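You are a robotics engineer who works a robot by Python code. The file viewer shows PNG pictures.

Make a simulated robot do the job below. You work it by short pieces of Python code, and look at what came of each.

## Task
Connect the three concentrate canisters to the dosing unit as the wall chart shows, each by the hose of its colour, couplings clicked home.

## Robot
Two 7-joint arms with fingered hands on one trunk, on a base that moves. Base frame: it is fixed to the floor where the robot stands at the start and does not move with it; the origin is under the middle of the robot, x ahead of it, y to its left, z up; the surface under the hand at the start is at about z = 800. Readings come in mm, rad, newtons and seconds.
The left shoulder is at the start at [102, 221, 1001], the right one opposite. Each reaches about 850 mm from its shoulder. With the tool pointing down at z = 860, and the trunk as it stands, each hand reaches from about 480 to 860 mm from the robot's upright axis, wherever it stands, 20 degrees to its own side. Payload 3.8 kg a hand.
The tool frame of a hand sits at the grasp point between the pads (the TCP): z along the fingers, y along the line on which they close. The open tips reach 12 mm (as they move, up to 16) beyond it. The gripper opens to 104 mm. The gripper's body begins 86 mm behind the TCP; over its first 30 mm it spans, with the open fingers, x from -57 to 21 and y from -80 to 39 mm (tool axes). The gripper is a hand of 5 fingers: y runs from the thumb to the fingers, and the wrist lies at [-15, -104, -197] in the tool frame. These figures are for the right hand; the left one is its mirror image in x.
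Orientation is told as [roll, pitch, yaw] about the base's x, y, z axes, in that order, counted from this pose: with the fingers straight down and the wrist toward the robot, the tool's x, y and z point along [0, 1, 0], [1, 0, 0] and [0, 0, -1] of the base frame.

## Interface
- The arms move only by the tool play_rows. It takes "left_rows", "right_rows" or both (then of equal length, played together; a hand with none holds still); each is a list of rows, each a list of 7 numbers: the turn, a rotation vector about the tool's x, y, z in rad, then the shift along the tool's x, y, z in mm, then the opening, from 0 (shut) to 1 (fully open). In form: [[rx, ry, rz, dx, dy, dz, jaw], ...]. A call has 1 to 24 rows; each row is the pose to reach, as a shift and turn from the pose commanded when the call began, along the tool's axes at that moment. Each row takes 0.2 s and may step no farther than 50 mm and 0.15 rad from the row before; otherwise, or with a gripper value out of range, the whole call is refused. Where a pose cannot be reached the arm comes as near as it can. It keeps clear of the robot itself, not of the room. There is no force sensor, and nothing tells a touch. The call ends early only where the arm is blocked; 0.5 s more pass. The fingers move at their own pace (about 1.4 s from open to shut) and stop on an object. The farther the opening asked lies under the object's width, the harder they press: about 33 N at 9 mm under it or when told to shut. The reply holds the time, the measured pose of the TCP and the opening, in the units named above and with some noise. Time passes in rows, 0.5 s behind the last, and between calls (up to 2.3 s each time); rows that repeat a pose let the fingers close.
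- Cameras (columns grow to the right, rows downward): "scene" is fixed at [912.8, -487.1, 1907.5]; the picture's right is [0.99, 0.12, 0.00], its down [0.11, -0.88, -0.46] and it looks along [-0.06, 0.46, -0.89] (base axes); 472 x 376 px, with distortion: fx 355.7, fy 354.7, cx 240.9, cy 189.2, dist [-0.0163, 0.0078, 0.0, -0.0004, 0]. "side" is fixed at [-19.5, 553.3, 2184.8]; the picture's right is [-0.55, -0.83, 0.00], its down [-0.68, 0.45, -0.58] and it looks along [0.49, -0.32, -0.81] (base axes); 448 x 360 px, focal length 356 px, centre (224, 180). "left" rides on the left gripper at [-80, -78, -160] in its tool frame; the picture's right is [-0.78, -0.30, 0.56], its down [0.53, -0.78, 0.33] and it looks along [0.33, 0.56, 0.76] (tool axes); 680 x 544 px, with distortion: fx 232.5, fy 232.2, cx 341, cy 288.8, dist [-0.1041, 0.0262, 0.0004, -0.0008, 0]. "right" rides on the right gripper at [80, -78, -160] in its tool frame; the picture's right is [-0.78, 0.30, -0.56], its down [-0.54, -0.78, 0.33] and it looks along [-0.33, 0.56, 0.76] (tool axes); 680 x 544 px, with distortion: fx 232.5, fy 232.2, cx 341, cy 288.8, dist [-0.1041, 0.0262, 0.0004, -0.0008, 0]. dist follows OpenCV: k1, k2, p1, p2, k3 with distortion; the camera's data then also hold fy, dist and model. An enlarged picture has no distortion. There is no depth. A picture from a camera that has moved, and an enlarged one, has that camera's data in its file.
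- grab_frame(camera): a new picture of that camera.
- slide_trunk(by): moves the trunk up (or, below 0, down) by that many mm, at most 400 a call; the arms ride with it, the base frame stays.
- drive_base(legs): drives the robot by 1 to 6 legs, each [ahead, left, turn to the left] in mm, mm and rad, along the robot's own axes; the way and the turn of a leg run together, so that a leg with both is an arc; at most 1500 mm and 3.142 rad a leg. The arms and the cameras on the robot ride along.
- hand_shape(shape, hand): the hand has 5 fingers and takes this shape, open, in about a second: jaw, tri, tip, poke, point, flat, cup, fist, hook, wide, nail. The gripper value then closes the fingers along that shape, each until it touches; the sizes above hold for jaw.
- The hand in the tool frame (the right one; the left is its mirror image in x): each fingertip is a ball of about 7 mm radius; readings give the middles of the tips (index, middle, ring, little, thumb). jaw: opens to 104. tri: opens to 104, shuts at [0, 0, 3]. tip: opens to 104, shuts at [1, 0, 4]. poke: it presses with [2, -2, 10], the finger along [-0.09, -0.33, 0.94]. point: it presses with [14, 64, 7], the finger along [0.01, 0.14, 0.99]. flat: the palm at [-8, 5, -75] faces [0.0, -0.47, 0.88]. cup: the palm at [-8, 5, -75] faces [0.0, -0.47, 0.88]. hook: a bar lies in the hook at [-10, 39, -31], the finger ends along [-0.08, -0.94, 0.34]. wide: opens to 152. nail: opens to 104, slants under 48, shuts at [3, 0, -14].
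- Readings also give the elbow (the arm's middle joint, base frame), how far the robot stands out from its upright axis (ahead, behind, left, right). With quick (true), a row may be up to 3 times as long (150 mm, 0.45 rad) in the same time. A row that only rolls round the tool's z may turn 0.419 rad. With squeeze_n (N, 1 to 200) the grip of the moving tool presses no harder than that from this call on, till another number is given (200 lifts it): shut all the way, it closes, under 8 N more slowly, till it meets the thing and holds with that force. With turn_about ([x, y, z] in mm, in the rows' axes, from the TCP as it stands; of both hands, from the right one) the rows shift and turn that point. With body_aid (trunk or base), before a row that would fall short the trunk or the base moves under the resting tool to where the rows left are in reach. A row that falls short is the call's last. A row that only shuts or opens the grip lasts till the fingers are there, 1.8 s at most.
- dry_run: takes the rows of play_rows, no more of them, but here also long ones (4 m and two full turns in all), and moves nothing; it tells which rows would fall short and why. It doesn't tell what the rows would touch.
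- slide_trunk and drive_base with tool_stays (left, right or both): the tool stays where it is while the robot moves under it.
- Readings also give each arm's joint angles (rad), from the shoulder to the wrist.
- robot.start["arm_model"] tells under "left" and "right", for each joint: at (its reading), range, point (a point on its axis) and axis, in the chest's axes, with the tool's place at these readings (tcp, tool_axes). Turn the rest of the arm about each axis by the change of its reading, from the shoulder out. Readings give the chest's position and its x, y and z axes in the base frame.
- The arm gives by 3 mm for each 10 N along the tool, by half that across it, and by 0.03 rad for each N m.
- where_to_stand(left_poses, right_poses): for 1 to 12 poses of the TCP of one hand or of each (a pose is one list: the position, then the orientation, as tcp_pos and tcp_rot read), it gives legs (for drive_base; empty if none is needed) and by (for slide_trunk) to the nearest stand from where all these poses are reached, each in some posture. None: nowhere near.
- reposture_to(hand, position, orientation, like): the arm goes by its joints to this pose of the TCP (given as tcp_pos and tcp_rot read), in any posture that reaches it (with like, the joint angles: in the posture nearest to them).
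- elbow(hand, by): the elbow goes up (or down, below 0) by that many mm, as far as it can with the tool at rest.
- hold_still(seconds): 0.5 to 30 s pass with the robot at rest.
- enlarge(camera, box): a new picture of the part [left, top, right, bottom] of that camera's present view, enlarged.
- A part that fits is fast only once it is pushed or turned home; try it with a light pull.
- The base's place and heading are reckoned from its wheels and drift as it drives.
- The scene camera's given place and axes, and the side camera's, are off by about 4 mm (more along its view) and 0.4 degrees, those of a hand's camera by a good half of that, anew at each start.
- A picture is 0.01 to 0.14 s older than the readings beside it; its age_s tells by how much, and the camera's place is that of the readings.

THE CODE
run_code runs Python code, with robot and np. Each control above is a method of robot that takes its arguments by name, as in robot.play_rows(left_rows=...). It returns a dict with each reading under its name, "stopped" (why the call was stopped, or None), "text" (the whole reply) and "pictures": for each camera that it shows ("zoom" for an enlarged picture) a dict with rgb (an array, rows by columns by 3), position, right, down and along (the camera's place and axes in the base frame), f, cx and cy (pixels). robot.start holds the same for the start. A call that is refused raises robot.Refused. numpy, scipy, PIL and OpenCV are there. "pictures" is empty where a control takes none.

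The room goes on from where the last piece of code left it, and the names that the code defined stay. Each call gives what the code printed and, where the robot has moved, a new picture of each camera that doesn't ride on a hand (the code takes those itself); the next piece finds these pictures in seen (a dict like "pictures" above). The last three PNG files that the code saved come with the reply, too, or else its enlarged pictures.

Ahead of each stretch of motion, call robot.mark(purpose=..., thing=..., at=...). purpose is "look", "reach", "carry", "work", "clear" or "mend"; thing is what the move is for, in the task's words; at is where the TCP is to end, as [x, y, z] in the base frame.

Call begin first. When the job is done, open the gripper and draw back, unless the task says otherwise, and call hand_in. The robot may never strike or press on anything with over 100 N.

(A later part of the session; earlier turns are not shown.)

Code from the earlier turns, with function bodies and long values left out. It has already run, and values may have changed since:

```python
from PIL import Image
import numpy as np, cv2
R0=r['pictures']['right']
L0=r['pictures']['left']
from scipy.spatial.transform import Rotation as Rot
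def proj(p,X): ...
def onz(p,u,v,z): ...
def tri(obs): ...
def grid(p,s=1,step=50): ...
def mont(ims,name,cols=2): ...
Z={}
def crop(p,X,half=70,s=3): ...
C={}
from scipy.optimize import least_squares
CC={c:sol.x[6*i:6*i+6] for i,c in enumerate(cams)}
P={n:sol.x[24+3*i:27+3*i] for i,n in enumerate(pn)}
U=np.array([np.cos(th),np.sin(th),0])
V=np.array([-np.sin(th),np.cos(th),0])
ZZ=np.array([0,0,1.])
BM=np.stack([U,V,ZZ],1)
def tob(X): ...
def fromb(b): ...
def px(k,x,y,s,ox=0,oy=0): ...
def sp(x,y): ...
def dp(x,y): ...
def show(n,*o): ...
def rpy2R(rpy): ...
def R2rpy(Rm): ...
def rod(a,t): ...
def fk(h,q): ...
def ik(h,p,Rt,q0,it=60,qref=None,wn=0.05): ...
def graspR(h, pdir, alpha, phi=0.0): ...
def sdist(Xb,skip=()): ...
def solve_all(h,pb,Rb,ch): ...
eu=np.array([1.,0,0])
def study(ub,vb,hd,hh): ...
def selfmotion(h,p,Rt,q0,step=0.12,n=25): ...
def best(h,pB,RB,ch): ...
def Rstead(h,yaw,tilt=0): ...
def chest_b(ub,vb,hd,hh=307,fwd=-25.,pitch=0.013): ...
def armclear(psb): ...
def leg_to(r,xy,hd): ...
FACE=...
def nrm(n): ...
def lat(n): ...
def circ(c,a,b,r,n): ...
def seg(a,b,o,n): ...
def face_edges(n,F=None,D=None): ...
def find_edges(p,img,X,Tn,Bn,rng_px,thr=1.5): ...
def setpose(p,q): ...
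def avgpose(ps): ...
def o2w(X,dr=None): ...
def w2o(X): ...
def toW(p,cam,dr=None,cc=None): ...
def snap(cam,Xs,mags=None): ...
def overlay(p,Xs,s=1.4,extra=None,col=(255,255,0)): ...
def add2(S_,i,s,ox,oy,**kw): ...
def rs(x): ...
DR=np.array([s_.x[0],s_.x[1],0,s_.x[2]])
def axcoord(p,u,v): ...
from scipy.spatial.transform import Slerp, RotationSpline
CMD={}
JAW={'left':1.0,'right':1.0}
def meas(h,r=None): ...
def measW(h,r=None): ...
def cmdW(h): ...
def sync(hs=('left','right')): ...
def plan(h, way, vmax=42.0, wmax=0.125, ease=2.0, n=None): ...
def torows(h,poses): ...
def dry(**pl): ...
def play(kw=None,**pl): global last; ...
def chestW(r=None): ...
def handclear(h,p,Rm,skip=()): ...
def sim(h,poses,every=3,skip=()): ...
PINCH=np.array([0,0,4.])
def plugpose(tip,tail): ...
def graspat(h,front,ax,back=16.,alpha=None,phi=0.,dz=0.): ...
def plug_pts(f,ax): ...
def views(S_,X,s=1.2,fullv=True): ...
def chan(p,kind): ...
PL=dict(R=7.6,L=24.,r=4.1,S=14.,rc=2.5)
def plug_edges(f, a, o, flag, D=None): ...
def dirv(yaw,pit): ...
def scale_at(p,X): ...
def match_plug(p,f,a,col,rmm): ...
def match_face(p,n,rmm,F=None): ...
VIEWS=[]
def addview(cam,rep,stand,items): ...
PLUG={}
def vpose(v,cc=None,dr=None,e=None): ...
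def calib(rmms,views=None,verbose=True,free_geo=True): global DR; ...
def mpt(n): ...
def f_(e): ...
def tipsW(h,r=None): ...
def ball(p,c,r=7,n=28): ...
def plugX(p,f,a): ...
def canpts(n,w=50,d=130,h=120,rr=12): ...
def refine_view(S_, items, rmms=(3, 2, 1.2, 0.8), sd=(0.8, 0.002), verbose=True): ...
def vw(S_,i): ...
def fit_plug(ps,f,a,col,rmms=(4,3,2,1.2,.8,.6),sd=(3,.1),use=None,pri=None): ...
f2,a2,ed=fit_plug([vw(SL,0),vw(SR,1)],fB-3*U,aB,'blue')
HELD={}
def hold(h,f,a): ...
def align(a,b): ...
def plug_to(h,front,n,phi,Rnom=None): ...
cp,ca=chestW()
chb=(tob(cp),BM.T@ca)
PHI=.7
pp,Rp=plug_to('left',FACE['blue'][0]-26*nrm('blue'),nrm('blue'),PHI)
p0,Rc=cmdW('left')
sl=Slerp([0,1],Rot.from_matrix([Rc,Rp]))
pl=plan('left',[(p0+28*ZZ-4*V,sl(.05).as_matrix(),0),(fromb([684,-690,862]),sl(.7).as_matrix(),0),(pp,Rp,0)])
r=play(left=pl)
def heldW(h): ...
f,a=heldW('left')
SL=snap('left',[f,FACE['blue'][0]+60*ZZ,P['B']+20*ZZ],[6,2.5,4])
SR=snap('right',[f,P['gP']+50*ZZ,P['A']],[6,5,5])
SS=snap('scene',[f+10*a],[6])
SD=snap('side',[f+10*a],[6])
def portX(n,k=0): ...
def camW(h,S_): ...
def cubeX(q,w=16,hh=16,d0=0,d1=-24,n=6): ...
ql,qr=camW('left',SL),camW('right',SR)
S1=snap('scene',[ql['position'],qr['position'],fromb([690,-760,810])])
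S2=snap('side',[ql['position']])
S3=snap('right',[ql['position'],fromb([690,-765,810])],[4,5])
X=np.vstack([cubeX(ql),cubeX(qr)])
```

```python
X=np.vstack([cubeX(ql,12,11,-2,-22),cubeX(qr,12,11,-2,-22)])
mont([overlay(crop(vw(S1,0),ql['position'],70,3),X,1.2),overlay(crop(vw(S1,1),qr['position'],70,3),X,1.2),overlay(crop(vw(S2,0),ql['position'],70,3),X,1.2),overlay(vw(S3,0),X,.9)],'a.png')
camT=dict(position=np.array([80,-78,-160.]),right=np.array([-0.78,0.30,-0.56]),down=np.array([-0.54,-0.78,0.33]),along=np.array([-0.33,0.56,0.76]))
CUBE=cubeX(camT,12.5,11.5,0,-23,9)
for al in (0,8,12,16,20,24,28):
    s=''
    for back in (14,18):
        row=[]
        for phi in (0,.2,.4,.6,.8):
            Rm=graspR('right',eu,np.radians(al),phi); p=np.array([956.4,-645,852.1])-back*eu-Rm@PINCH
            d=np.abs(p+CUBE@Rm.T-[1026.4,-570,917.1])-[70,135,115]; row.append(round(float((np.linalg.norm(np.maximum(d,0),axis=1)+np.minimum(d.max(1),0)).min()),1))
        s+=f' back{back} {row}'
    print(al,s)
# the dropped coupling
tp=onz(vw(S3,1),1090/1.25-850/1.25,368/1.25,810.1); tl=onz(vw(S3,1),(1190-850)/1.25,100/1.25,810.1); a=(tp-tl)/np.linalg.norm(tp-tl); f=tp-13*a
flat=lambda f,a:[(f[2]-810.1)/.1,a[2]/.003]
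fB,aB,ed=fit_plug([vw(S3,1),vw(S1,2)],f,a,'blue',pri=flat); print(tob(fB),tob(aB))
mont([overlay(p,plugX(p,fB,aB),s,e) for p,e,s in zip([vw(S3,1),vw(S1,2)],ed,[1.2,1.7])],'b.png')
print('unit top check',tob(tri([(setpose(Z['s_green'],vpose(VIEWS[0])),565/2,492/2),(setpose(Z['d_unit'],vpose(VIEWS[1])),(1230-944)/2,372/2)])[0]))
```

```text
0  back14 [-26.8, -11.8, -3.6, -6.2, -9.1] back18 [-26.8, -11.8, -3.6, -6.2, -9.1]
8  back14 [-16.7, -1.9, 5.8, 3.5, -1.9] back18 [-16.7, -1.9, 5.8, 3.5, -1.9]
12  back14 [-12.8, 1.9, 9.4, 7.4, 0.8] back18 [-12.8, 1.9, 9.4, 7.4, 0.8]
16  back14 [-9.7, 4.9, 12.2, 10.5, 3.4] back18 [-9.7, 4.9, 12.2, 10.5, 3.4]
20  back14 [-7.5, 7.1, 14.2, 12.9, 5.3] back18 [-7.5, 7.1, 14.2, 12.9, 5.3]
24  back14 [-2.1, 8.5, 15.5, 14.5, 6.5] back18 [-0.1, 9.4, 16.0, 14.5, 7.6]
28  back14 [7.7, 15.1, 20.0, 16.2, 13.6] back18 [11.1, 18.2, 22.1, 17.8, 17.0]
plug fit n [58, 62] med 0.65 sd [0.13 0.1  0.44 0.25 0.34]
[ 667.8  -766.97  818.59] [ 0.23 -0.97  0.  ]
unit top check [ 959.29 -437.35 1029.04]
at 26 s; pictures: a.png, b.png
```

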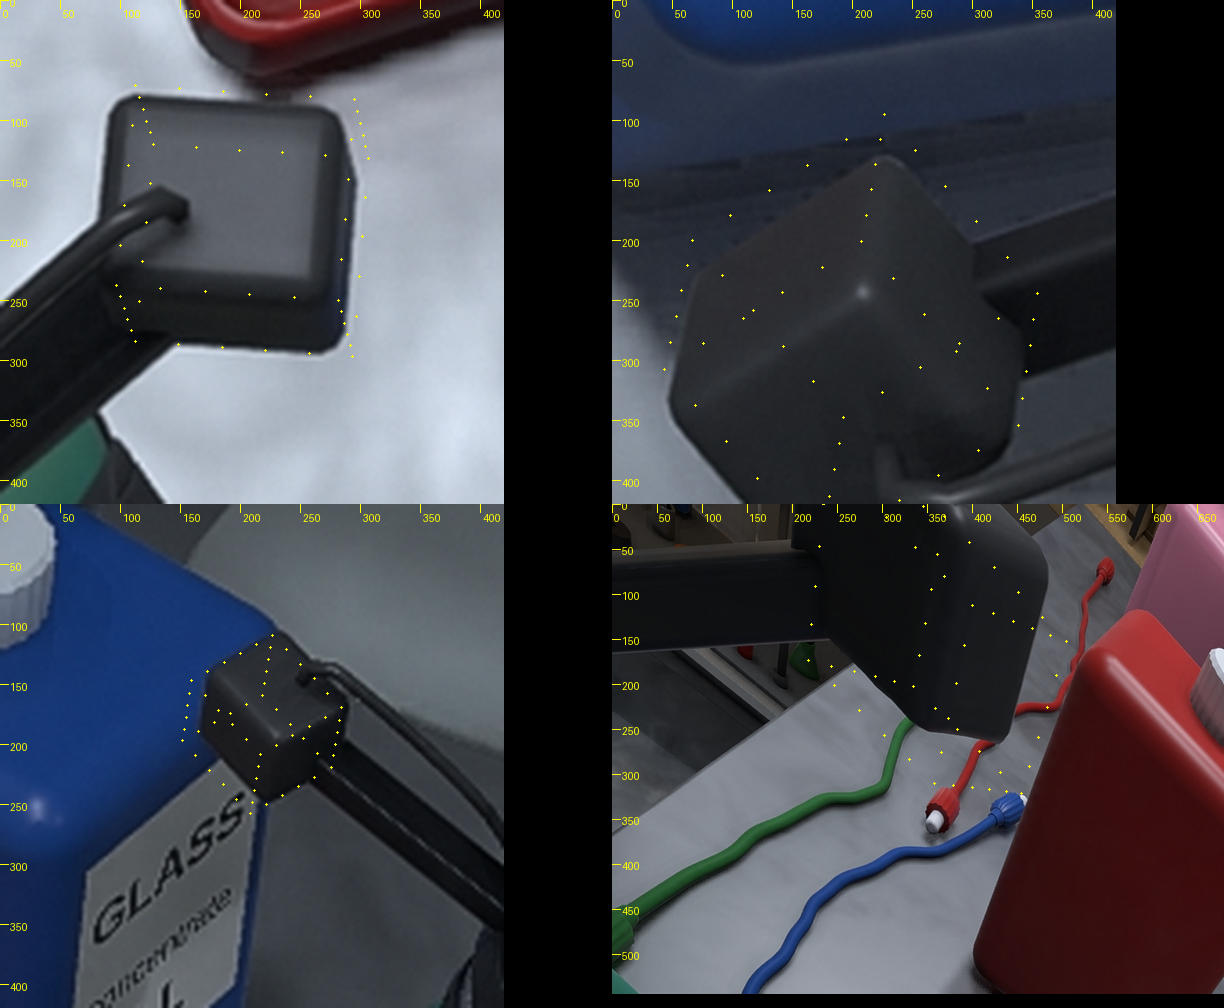

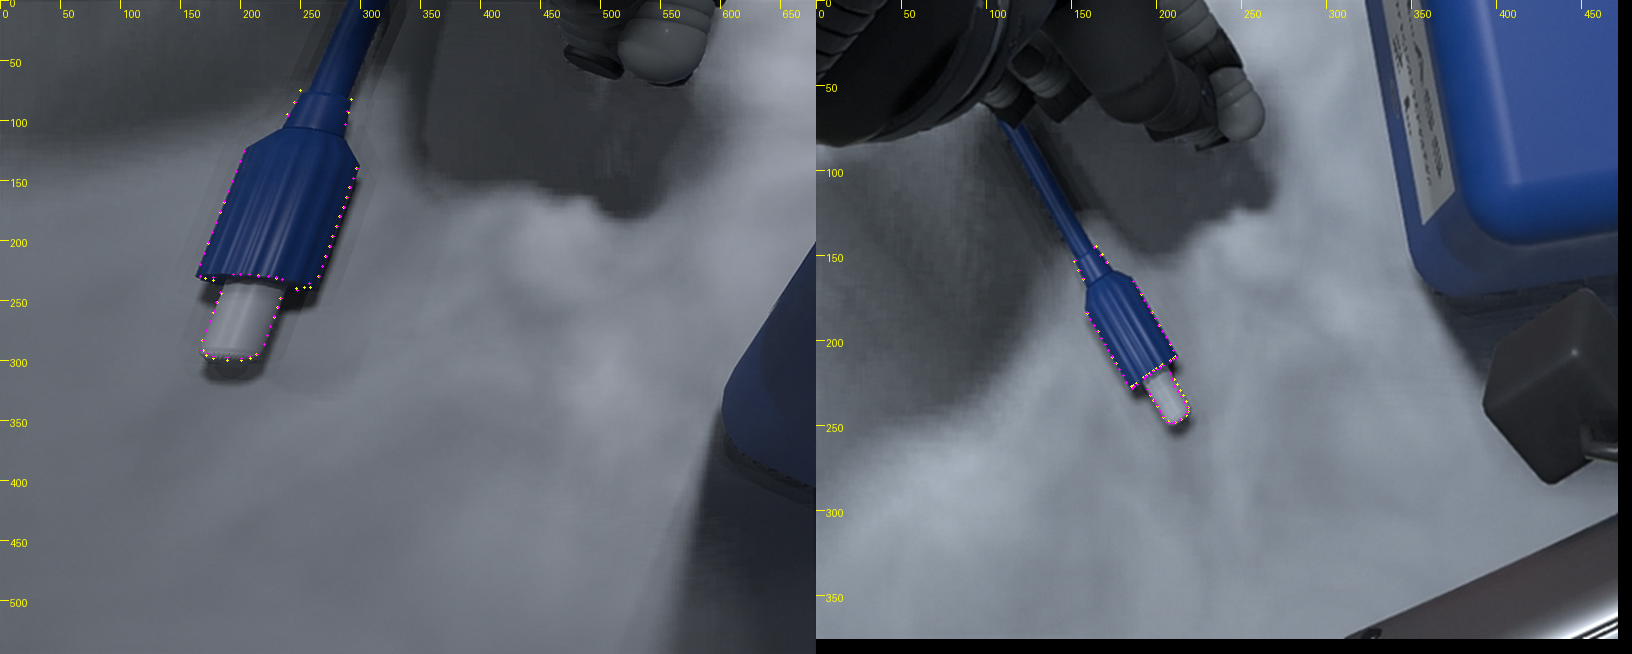

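```python
FACE['blue2']=[FACE['blue'][0].copy(),FACE['blue'][1]]
tp=onz(vw(S1,2),382/1.8,440/1.8,810.1); tl=onz(vw(S1,2),287/1.8,268/1.8,810.1); a=(tp-tl)/np.linalg.norm(tp-tl); f=tp-12*a
PLUG['plugB1b']=np.r_[f,np.arctan2(a[1],a[0]),0]
zz=snap('left',[FACE['unit'][0]+75*lat('unit'),FACE['unit'][0]-75*lat('unit'),fromb([668,-767,810])],[3,3,6])
addview('left',SL['rep'],1,[(SL['zs'][1],'blue2'),(SL['zs'][2],'unit'),(zz['zs'][1],'unit')])
addview('right',SR['rep'],1,[(SR['zs'][1],'green'),(SR['zs'][2],'unit'),(S3['zs'][1],'plugB1b')])
VIEWS[0]['items']+=[(S1['zs'][2],'plugB1b'),(SS['zs'][0],'blue2')]; VIEWS[1]['items']+=[(SD['zs'][0],'blue2')]
calib([4,4,3,2,1.5,1.0,1.0])
y=PLUG['plugB1b']; fB,aB=y[:3].copy(),dirv(y[3],0)
mont([overlay(p,plugX(p,fB,aB),s) for p,s in zip([setpose(S3['zs'][1],vpose(VIEWS[-1])),setpose(S1['zs'][2],vpose(VIEWS[0])),setpose(zz['zs'][2],vpose(VIEWS[-2]))],[1.1,1.6,1.1])],'a.png')
```

```text
scene [-5.68 -3.15  6.34] [0.07 0.42 0.2 ] sd [1.16 1.44 0.96]
side [ 0.14  1.66 -5.  ] [ 0.14  0.04 -0.03] sd [1.48 1.62 1.18]
left [-0.43  0.28  0.79] [-0.18 -0.08 -0.1 ] sd [0.52 0.51 0.91]
right [ 2.8  -0.14  1.84] [-0.03 -0.13 -0.18] sd [0.69 0.59 0.8 ]
DR 1 [ 1.47 -1.13 -0.06  0.97] [0.8  0.86 0.26 1.03]
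red [ 686.82 -308.78  852.32] -1.74
blue [ 751.39 -724.28  852.32] -9.92
green [ 956.13 -344.87  852.46] 0.01
unit [ 956.67 -569.92  852.45] 0.04
blue2 [ 751.43 -724.34  852.42] -9.86
plugB1 [ 668.92 -628.54  810.37] [-89.71   0.01]
plugR1 [ 630.57 -252.23  810.26] [-87.02  -0.  ]
plugG1 [ 569.67 -516.4   810.37] [-89.98   0.05]
plugG2 [569.41  82.59 810.26] [90.24 -0.03]
plugB1b [ 668.05 -766.64  810.32] [-76.71  -0.11]
scene None [-0. -0.  0.] [0. 0. 0.] [('unit', 71, 0.2), ('unit', 64, 0.2), ('green', 80, 0.1), ('blue', 80, 0.2), ('plugB1', 58, 1.7), ('plugR1', 56, 0.4), ('plugG1', 60, 0.9), ('plugG2', 60, 0.6), ('plugB1b', 62, 0.8), ('blue2', 80, 0.1)]
side None [ 0.  0. -0.] [ 0.  0. -0.] [('unit', 96, 0.1), ('green', 80, 0.2), ('red', 80, 0.2), ('blue', 80, 0.3), ('plugB1', 60, 0.5), ('plugR1', 61, 0.5), ('plugG2', 59, 1.4), ('blue2', 72, 0.2)]
right 0 [-0.04 -0.75 -1.14] [ 0.06 -0.16 -0.34] [('unit', 96, 0.2), ('red', 80, 0.3), ('blue', 80, 0.1), ('plugR1', 62, 0.6), ('plugG1', 59, 0.8)]
left 0 [ 0.62 -0.8  -0.07] [-0.42  0.75 -0.4 ] [('unit', 76, 0.2), ('green', 80, 0.2), ('plugR1', 60, 0.8), ('plugG2', 62, 1.0)]
left 0 [-0.19  0.23  0.13] [-0.69 -0.74  0.37] [('unit', 96, 0.1), ('red', 80, 0.2), ('green', 80, 0.2), ('blue', 80, 0.1)]
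right 0 [-0.14  0.41  0.72] [ 0.53 -0.11  0.2 ] [('unit', 96, 0.2), ('red', 80, 0.2), ('green', 80, 0.2), ('plugR1', 62, 0.4), ('plugB1', 61, 0.4)]
left 1 [ 0.06  0.28 -0.95] [-0.4   0.39 -0.43] [('plugB1', 48, 0.5), ('blue', 80, 0.2), ('unit', 96, 0.2), ('green', 80, 0.2)]
right 1 [ 0.36 -0.23 -0.31] [ 0.55  0.86 -0.04] [('plugB1', 54, 1.0), ('unit', 73, 0.1)]
left 1 [-0.17 -0.41  0.27] [ 1.53 -0.78 -0.2 ] [('green', 80, 0.1), ('unit', 90, 0.2)]
right 1 [-0.16  0.01 -0.41] [-0.5  -1.55  0.67] [('unit', 96, 0.1), ('unit', 64, 0.2)]
left 1 [-0.37  0.74  0.67] [-0.81  0.05  0.2 ] [('blue2', 80, 0.2), ('unit', 48, 0.3), ('unit', 52, 0.3)]
right 1 [0.29 0.54 1.24] [-0.79  0.4  -1.26] [('green', 80, 0.2), ('unit', 28, 0.2), ('plugB1b', 61, 1.6)]
at 26 s; pictures: a.png
```

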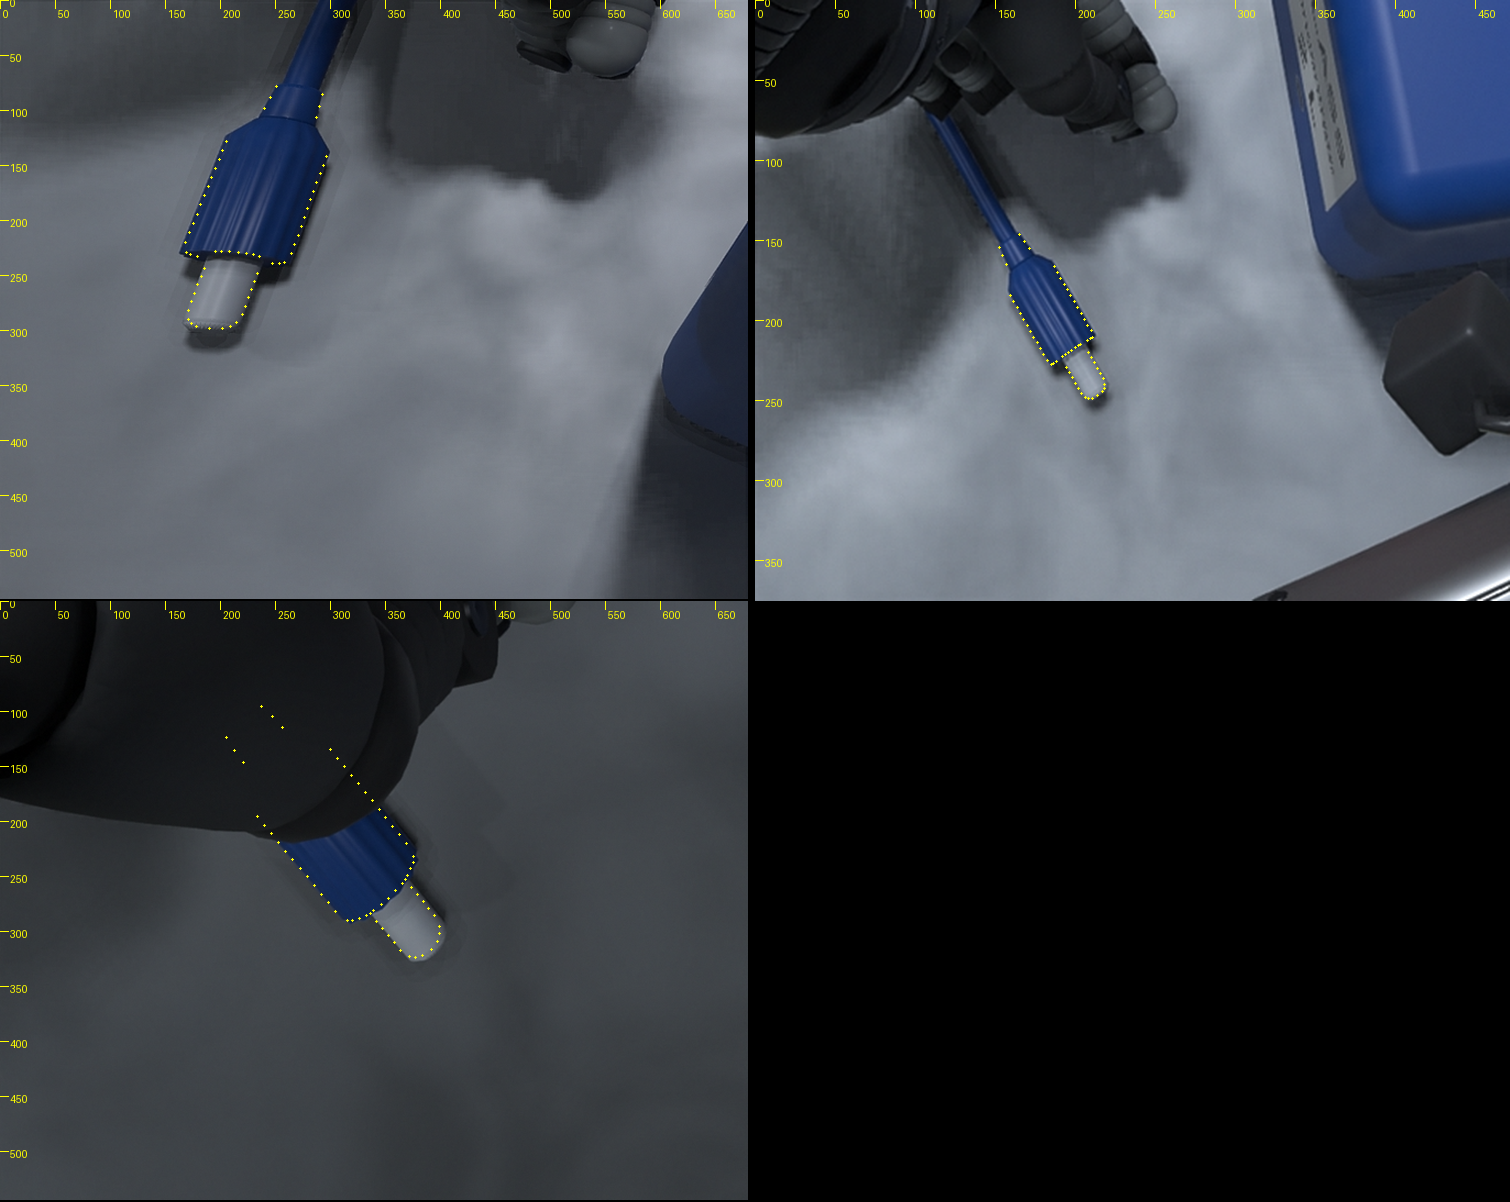

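```python
FACE['blue']=FACE['blue2']; del FACE['blue2']
for v in VIEWS: v['items']=[(p,'blue' if n=='blue2' else n) for p,n in v['items']]
sync(['left']); ALPHA=np.radians(15)
pg,Rg=graspat('left',fB,aB,back=14.5)
pre=pg+50*ZZ-10*U
pl=plan('left',[(pre,Rg,.6)]); sim('left',pl,3); r=dry(left=pl); r2=dry(left=plan('left',[(pre,Rg,.6),(pg,Rg,.4)]))
if 'every row' in r['text'] and 'every row' in r2['text']:
    robot.mark(purpose='mend',thing='blue hose coupling that slipped',at=[float(a) for a in w2o(pg)])
    play(left=pl); last=robot.hand_shape(shape='tri',hand='left'); JAW['left']=1.; print(last['left_fingertips'],last['left_gripper_width'],tob(measW('left')[0]))
    SL=snap('left',[fB-8*aB,FACE['blue'][0]+55*ZZ,FACE['unit'][0]],[6,2.2,3]); SR=snap('right',[fB+30*ZZ],[3])
    mont([overlay(p,np.vstack([plugX(p,fB,aB),face_edges('blue')[0],face_edges('unit')[0]]),1.3) for p in [vw(SL,0),vw(SL,1),vw(SL,2),vw(SR,0)]],'a.png')
```

```text
0 [ 706. -714.  851.] e0.0 q [ 0.15 -0.07 -0.83  1.53 -0.31 -1.47  2.9 ] lim0.11 elb [ 458. -377. 1037.] arm 100 blue hand (35, 'blue', 0)
3 [ 694. -723.  854.] e0.0 q [ 0.22 -0.04 -0.94  1.53 -0.31 -1.51  2.67] lim0.33 elb [ 476. -374. 1040.] arm 110 blue hand (43, 'bench', 0)
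6 [ 681. -733.  857.] e0.0 q [ 0.3  -0.01 -1.07  1.52 -0.3  -1.55  2.42] lim0.39 elb [ 496. -373. 1045.] arm 120 blue hand (46, 'bench', 0)
9 [ 668. -742.  861.] e0.0 q [ 0.38  0.01 -1.19  1.51 -0.28 -1.57  2.17] lim0.41 elb [ 516. -376. 1052.] arm 131 blue hand (49, 'bench', 0)
12 [ 656. -751.  864.] e0.0 q [ 0.46  0.01 -1.29  1.51 -0.25 -1.57  1.93] lim0.41 elb [ 533. -382. 1061.] arm 128 red hand (52, 'bench', 0)
13 [ 654. -752.  864.] e0.0 q [ 0.46  0.01 -1.3   1.51 -0.25 -1.56  1.9 ] lim0.41 elb [ 535. -383. 1061.] arm 128 red hand (52, 'bench', 0)
dry: [14] every row is in reach
left fingertips at the last pose, as now bent (base frame): [[909.0, -408.0, 864.0], [893.0, -391.0, 910.0], [879.0, -378.0, 914.0], [871.0, -369.0, 917.0], [904.0, -399.0, 863.0]]
dry: [15] every row is in reach
left fingertips at the last pose, as now bent (base frame): [[917.0, -404.0, 814.0], [902.0, -387.0, 860.0], [888.0, -374.0, 864.0], [880.0, -365.0, 867.0], [913.0, -395.0, 813.0]]
left t 30.0 bench [ 652.72 -749.92  864.54] err [-1.76  1.61  0.36] rot err mrad [ 1.01 -0.79 -0.09] w 61.1 q [0.52, 0.024, -1.36, 1.513, -0.188, -1.581, 1.951] elbow [ 546.02 -382.65 1068.64]
chest [497.6, -337.0, 1320.9] [0.9912, 0.132, -0.0128] ["left joints allow a turn about the tool's z of: [3.84, -0.524]"]
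[[-7.7, 58.2, 3.0], [9.9, 53.7, 3.9], [25.2, -6.9, -54.9], [35.7, -8.5, -62.4], [0.1, -59.4, 2.1]] 94.5 [ 652.85 -749.87  864.54]
at 32 s; pictures: scene, side, a.png
```

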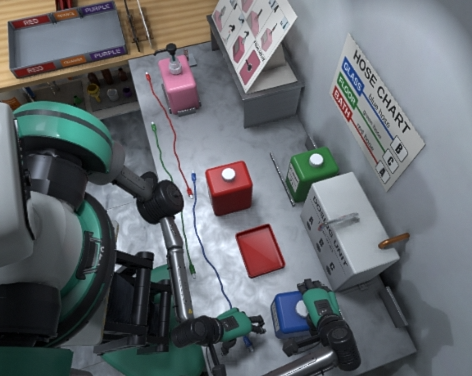

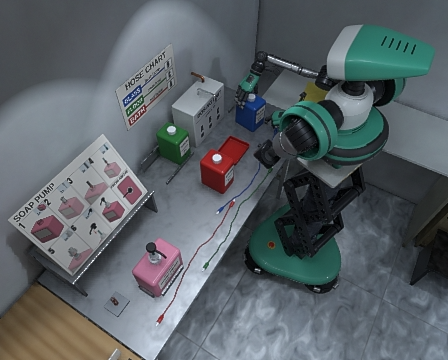

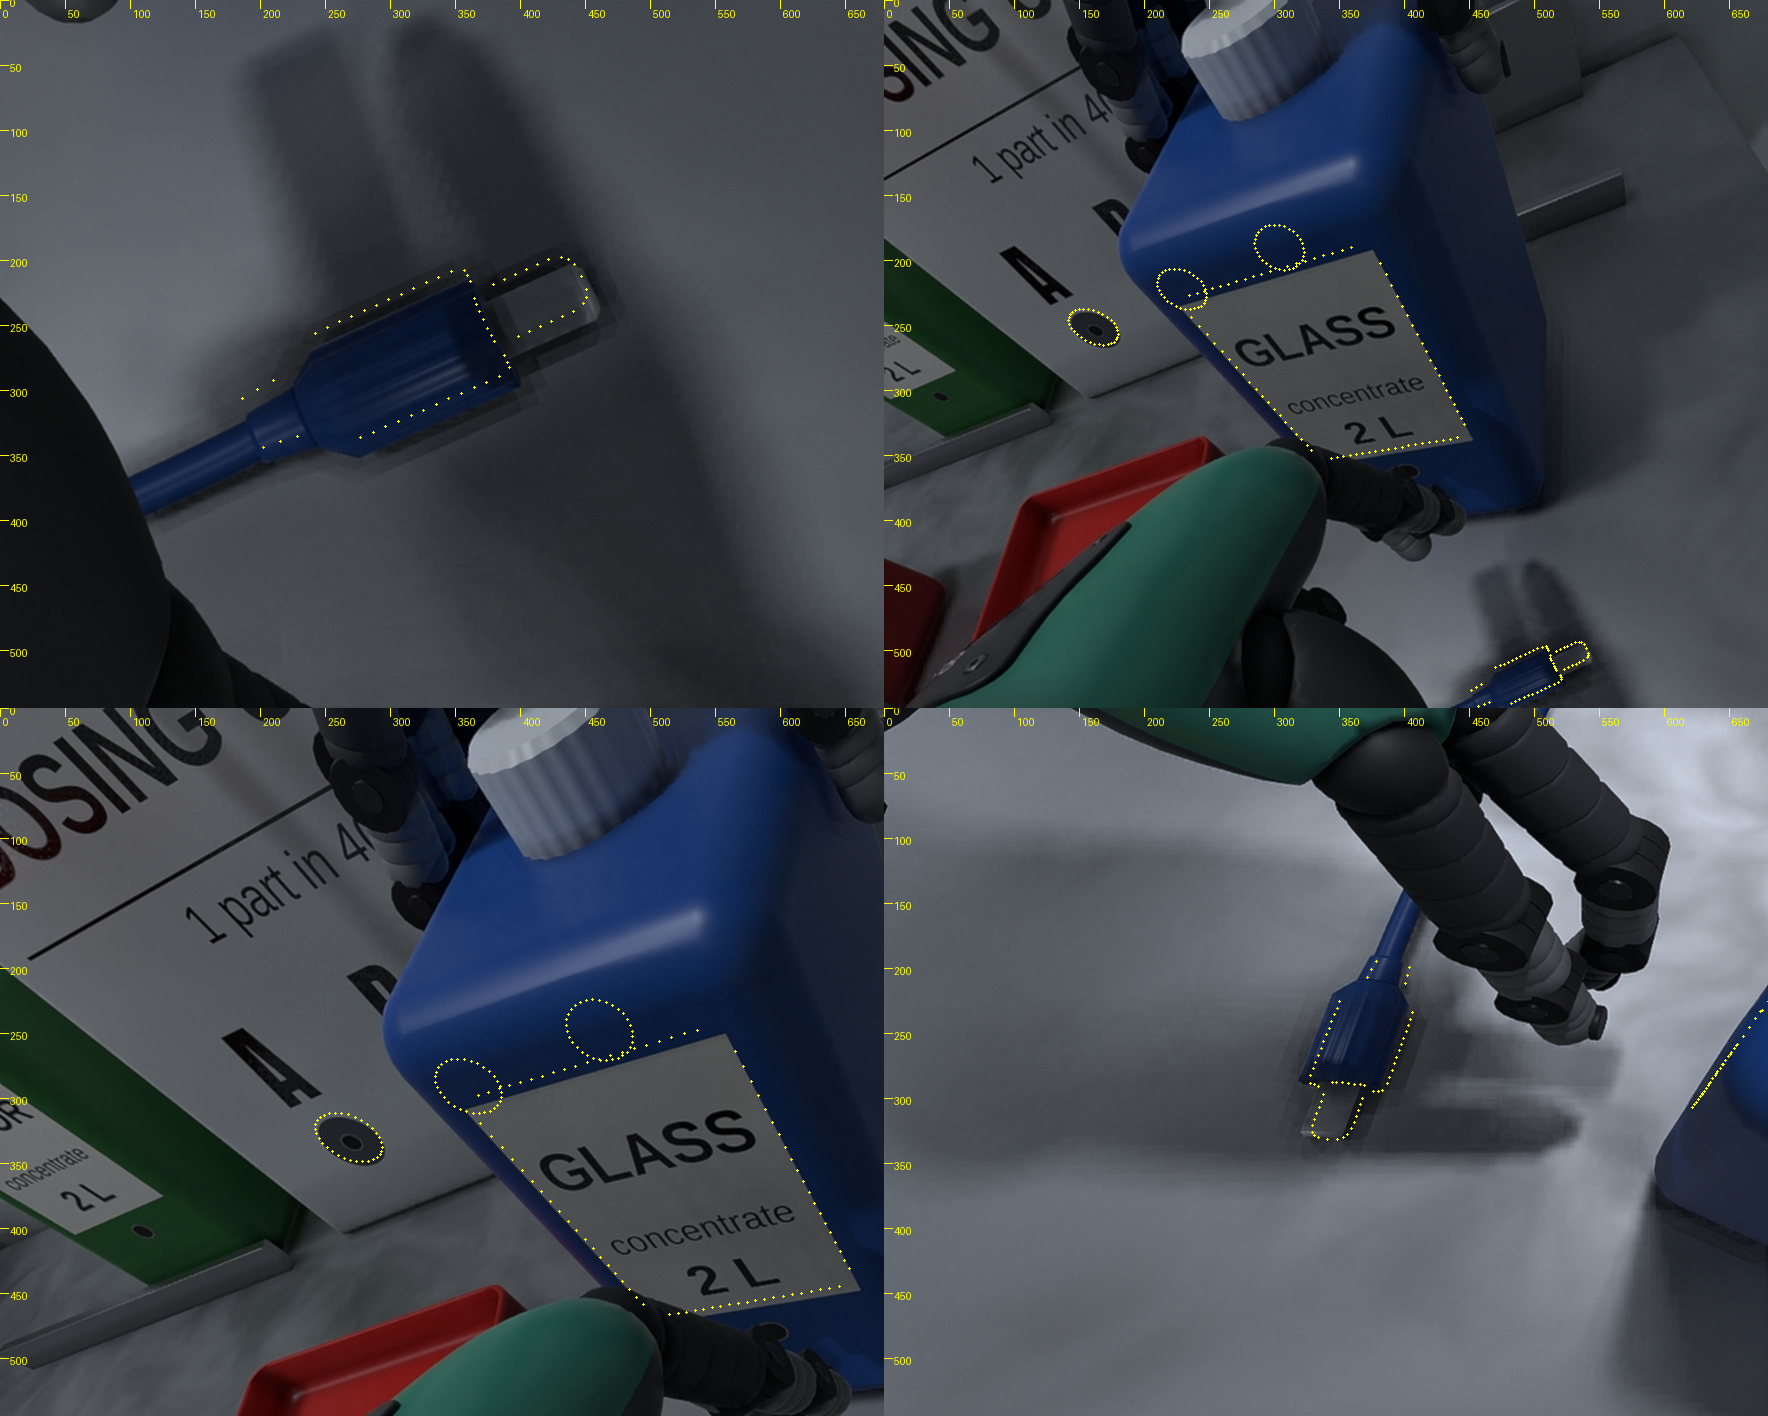

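```python
MOUNT={}
for h in('left','right'):
    r=robot.grab_frame(camera=h); p=r['pictures'][h]; print([k for k in r.keys()][:8], r.get(h+'_tcp_pos'), last[h+'_tcp_pos'])
    rr=r if h+'_tcp_pos' in r else last
    x,Rm=meas(h,rr); M=np.stack([p['right'],p['down'],p['along']],1); print(h,Rm.T@(p['position']-x),(Rm.T@M).T.round(4).tolist())
for h,pic in [('left',L0),('right',R0)]:
    x,Rm=meas(h,robot.start); M=np.stack([pic['right'],pic['down'],pic['along']],1); print(h,Rm.T@(pic['position']-x),(Rm.T@M).T.round(4).tolist())
refine_view(SL,[(1,'blue'),(2,'unit'),(2,'blue')])
f,a,ed=fit_plug([vw(SL,0)],fB,aB,'blue',pri=lambda f,a:np.r_[np.full(30,(f[2]-810.3)/1.),np.full(30,a[2]/.02)]); print(tob(f),tob(a))
p=vw(SL,0); im=overlay(p,plugX(p,f,a),2,ed[0]); im.crop((250,300,1050,800)).resize((1600,1000),Image.LANCZOS).save('a.png')
```

```text
['stopped', 'text', 'taken', 'pictures'] None [906.4, -403.7, 864.6]
left [ -80.45  -77.75 -159.  ] [[-0.7763, -0.2975, 0.5557], [0.5347, -0.7778, 0.3304], [0.3339, 0.5537, 0.7628]]
['stopped', 'text', 'taken', 'pictures'] None [1061.5, -320.0, 950.4]
right [  81.75  -77.35 -160.73] [[-0.7781, 0.2918, -0.5562], [-0.5304, -0.7796, 0.333], [-0.3365, 0.5541, 0.7615]]
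left [ -78.9  -77.6 -159.7] [[-0.776, -0.2959, 0.557], [0.535, -0.7766, 0.3328], [0.3341, 0.5562, 0.761]]
right [  77.54  -77.82 -158.42] [[-0.777, 0.2948, -0.5563], [-0.5342, -0.7763, 0.3347], [-0.3331, 0.5571, 0.7606]]
left view shift [1.46 0.32 1.29] mrad [ 0.47 -0.21 -0.  ] n 192 med px 0.17
plug fit n [60] med 0.16 sd [0.13 0.14 0.37 0.31 0.4 ]
[ 667.97 -767.09  810.46] [ 0.23 -0.97 -0.  ]
at 34 s; pictures: a.png
```

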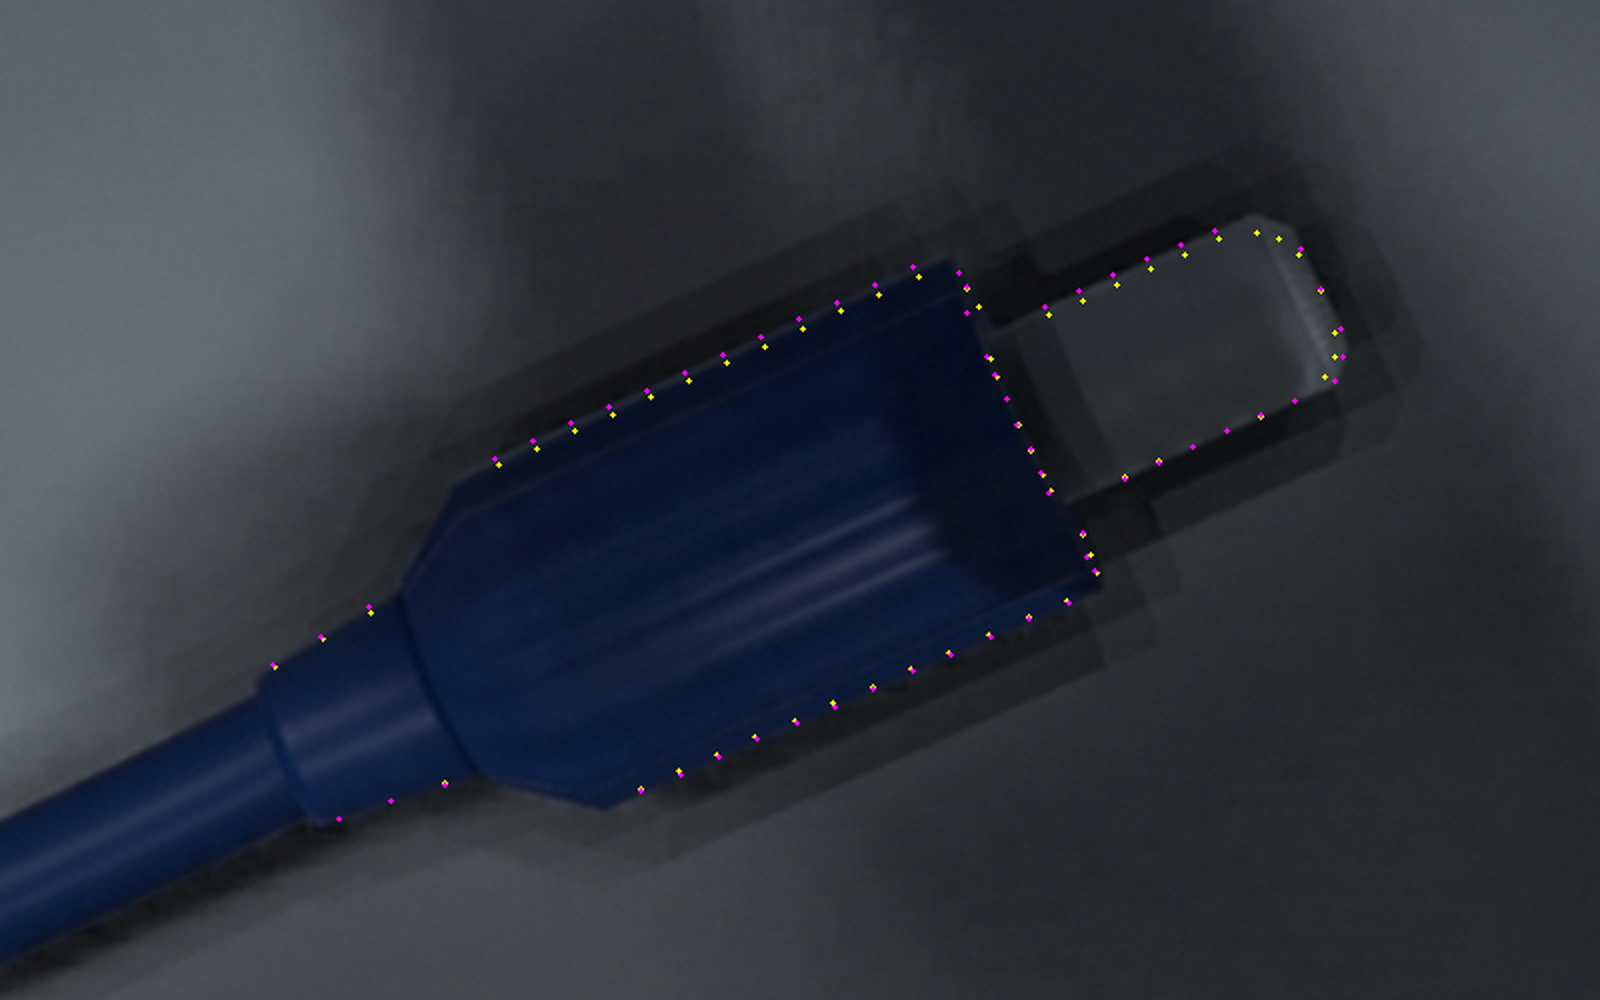

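```python
def mount(h):
    s=1 if h=='right' else -1
    M=np.array([[-0.777,0.295*s,-0.556*s],[-0.534*s,-0.777,0.333],[-0.334*s,0.555,0.762]]).T; U_,_,Vt=np.linalg.svd(M)
    return np.array([79.9*s,-77.8,-159.8]),U_@Vt
def toolfromcam(h,q):
    t,M=mount(h); Mc=np.stack([q['right'],q['down'],q['along']],1)
    Mn=Mc@Rot.from_rotvec(CC[h][3:]).as_matrix().T; pn_=q['position']-Mn@CC[h][:3]; Rt=Mn@M.T
    return pn_-Rt@t,Rt
TRUE={}
def locate(S_):
    h=S_['cam']; q=S_.get('pose') or toW(dict(S_['rep']),h); p,Rm=toolfromcam(h,q); TRUE[h]=(p,Rm)
    c,Rc_=cmdW(h); print(h,'located',tob(p),'vs cmd',tob(p-c),'mrad',1000*tob(Rot.from_matrix(Rm@Rc_.T).as_rotvec()),'vs reading',tob(p-measW(h)[0]))
    CMD[h]=(w2o(p),rod(ZZ,-DR[3])@Rm)
PL.update(R=7.85,r=4.0,rc=1.6,S=14.1,L=24.,T=4.5,N=4.4)
def plug_edges(f,a,o,flag,D=None):
    D=D or PL; w=(f-o)-((f-o)@a)*a; d=np.linalg.norm(w); e=w/d; n=np.cross(a,e); X=[];T_=[];B=[];K=[]
    def put(x,t,b,k): X.append(x);T_.append(t);B.append(b);K.append(k)
    for sg in(1,-1):
        for s in np.linspace(-D['L']+2,-1.5,12):
            r=D['R']; put(f+s*a+r*(-r/d*e+sg*np.sqrt(1-r*r/d/d)*n),a,-sg*n,0)
        for s in np.linspace(3,D['S']-D['rc']-.5,6):
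            r=D['r']; put(f+s*a+r*(-r/d*e+sg*np.sqrt(1-r*r/d/d)*n),a,-sg*n,1)
        for s in np.linspace(-35,-30,3): put(f+s*a+sg*(3.5+(s+36)*.09)*n,a,-sg*n,2)
        tg=(D['R']-D['N'])/D['T']
        for t in(.25,.42,.58,.75):
            s=-D['L']-t*D['T']; r=D['R']-t*(D['R']-D['N']); c=np.clip((tg*((f+s*a-o)@a)-r)/d,-.95,.95); m=c*e+sg*np.sqrt(1-c*c)*n
            put(f+s*a+r*m,(a+tg*m)/np.hypot(1,tg),-sg*n,3)
    for t in np.linspace(-1.2,1.2,13):
        if not flag: m=-np.cos(t)*e+np.sin(t)*n; put(f+D['R']*m,np.cross(a,m),-a,0)
        elif abs(t)>.7: m=np.cos(t)*e+np.sin(t)*n; put(f+D['R']*m,np.cross(a,m),-a,0)
        else: m=-np.cos(t*1.6)*e+np.sin(t*1.6)*n; put(f+D['r']*m,np.cross(a,m),-a,0)
    c=f+(D['S']-D['rc'])*a; vr=(c-o)/np.linalg.norm(c-o); ap=a-(a@vr)*vr; ap/=np.linalg.norm(ap)
    for t in np.linspace(-1.0,1.0,9):
        m=np.cos(t)*ap+np.sin(t)*n; mp=m-(m@a)*a; put(c+(D['r']-D['rc'])*mp/np.sqrt(mp@mp+.01)+D['rc']*m,np.cross(vr,m),-m,1)
    return np.array(X),np.array(T_),np.array(B),np.array(K)
def fit_dims(p,f,a,col,keys=('R','r','S','L','T','rc')):
    b1=np.cross(a,ZZ); b1/=np.linalg.norm(b1); x=np.r_[0,0,0,[PL[k] for k in keys]]; x0=x.copy(); sv=dict(PL)
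    def pose(x): aa=a+x[2]*b1; return f+x[0]*a+x[1]*b1,aa/np.linalg.norm(aa)
    for rmm in(1.2,.8,.6):
        PL.update(zip(keys,x[3:])); fl,uv,nn,ok=match_plug(p,*pose(x),col,rmm)
        g=lambda x:np.r_[((proj(p,plug_edges(*pose(x),p['position'],fl,{**PL,**dict(zip(keys,x[3:]))})[0])-uv)*nn).sum(1)[ok]/.6,(x[3:]-x0[3:])/.7]
        s=least_squares(g,x,loss='cauchy',f_scale=2); x=s.x
    PL.update(sv); print(dict(zip(keys,x[3:].round(2))),'med %.2f'%np.median(np.abs(s.fun))); return dict(zip(keys,x[3:]))
f[2]=810.35; D1=fit_dims(vw(SL,0),f,a,'blue')
y=PLUG['plugR1']; D2=fit_dims(setpose(Z['r_red'],vpose(VIEWS[2])),y[:3],dirv(y[3],0),'red')
y=PLUG['plugG2']; D3=fit_dims(setpose(C['greentip2','left'],vpose(VIEWS[3])),y[:3],dirv(y[3],0),'green')
y=PLUG['plugB1b']; D4=fit_dims(setpose(S3['zs'][1],vpose(VIEWS[-1])),y[:3],dirv(y[3],0),'blue')
last=robot.hold_still(seconds=0.5) if False else last
```

```text
{'R': np.float64(7.87), 'r': np.float64(4.03), 'S': np.float64(14.22), 'L': np.float64(23.84), 'T': np.float64(4.7), 'rc': np.float64(2.0)} med 0.22
{'R': np.float64(7.73), 'r': np.float64(3.92), 'S': np.float64(13.74), 'L': np.float64(23.99), 'T': np.float64(4.66), 'rc': np.float64(2.23)} med 0.18
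{'R': np.float64(7.68), 'r': np.float64(3.66), 'S': np.float64(13.57), 'L': np.float64(23.78), 'T': np.float64(4.44), 'rc': np.float64(1.97)} med 0.42
{'R': np.float64(7.88), 'r': np.float64(3.9), 'S': np.float64(13.53), 'L': np.float64(23.17), 'T': np.float64(4.73), 'rc': np.float64(1.21)} med 0.29
at 34 s; pictures: none, as the robot has not moved
```

```python
PL.update(R=7.85,r=4.0,rc=2.0,S=14.0,L=24.,T=4.6)
ZP=810.35
flatp=lambda f,a:np.r_[np.full(40,(f[2]-ZP)/1.),np.full(40,a[2]/.02)]
fB,aB,ed=fit_plug([vw(SL,0)],f,a,'blue',pri=flatp,rmms=(1.5,1,.6)); fB[2]=ZP; aB[2]=0; aB/=np.linalg.norm(aB); print(tob(fB),tob(aB))
locate(SL)
def tri_grasp(h,f,a,back=13.5,alpha=np.radians(15),phi=-.10,zmin=809.5,opn=22):
    Rg=graspR(h,a,alpha,phi); s=1 if h=='right' else -1
    tips=np.array([[-10.3*s,14,4.2],[0,-opn,3.],[6.3*s,14,4.],[0,-14,3.]])
    p=f-back*a-Rg@np.array([0,-1.,3.3]); p[2]+=zmin-(p+tips@Rg.T)[:2,2].min()
    T_=p+tips@Rg.T; print('tips middle/thumb open/index/thumb: s',(T_-f)@a,'dz',T_[:,2]-f[2])
    return p,Rg
pg,Rg=tri_grasp('left',fB,aB)
pl=plan('left',[(pg+14*ZZ,Rg,.3),(pg,Rg,.3)],n=7); pl=[(p,R_,.3) for p,R_,j in pl]; pl+=[(pg,Rg,.3),(pg,Rg,0.)]
print([tob(p[0]).round(1) for p in pl])
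robot.mark(purpose='mend',thing='blue hose coupling that slipped',at=[float(a) for a in w2o(pg)])
r=play(dict(squeeze_n=12),left=pl); print(r['left_fingertips'])
SL=snap('left',[fB-10*aB,FACE['blue'][0]+55*ZZ,FACE['blue'][0]+55*ZZ+60*V],[6,2.2,2.2]); SR=snap('right',[fB-10*aB,P['gP']+50*ZZ,P['A']],[6,5,5])
refine_view(SL,[(1,'blue'),(2,'unit')]); locate(SL)
f,a,ed=fit_plug([vw(SL,0)],fB,aB,'blue'); print(tob(f),tob(a))
mont([overlay(p,np.vstack([plugX(p,f,a),face_edges('blue')[0],face_edges('unit')[0]]),1.3) for p in [vw(SL,0),vw(SR,0),vw(SL,1),vw(SL,2)]],'a.png')
```

```text
plug fit n [72] med 0.06 sd [0.1  0.12 0.3  0.23 0.35]
[ 668.18 -767.09  810.35] [ 0.23 -0.97  0.  ]
left located [ 654.43 -750.27  865.09] vs cmd [-0.05  1.26  0.91] mrad [ 1.32  1.07 -1.75] vs reading [ 1.58 -0.4   0.55]
tips middle/thumb open/index/thumb: s [-23.22 -13.58  -7.23 -13.58] dz [-0.85 -0.64  3.62  0.16]
[array([ 655.7, -750.6,  862.8]), array([ 659.1, -751.4,  855.8]), array([ 662.7, -752.3,  846. ]), array([ 665. , -752.9,  835.8]), array([ 665.5, -753. ,  825.3]), array([ 665.5, -753. ,  817.4]), array([ 665.5, -753. ,  814.8]), array([ 665.5, -753. ,  814.8]), array([ 665.5, -753. ,  814.8])]
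left t 37.2 bench [ 665.32 -753.88  814.74] err [-0.16 -0.91 -0.05] rot err mrad [ 1.74  0.41 -4.89] w 9.0 q [0.56, -0.033, -1.496, 1.283, -0.234, -1.473, 2.098] elbow [ 548.6  -400.61 1073.24]
chest [497.5, -337.0, 1321.6] [0.9912, 0.132, -0.0124] ["left joints allow a turn about the tool's z of: [3.84, -0.349]"]
[[-9.4, 10.9, 3.9], [8.2, 10.9, 4.3], [24.6, -7.3, -56.6], [35.6, -8.3, -62.8], [0.2, -15.2, 3.6]]
left view shift [1.09 0.85 1.61] mrad [-0.77 -0.53 -0.66] n 118 med px 0.13
left located [ 665.72 -753.47  815.51] vs cmd [ 0.24 -0.5   0.71] mrad [ 1.39  1.6  -5.39] vs reading [0.4  0.42 0.76]
plug fit n [52] med 0.30 sd [0.35 0.44 0.97 0.6  0.98]
[ 666.93 -767.32  810.41] [ 0.23 -0.97  0.03]
at 37 s; pictures: scene, side, a.png
```

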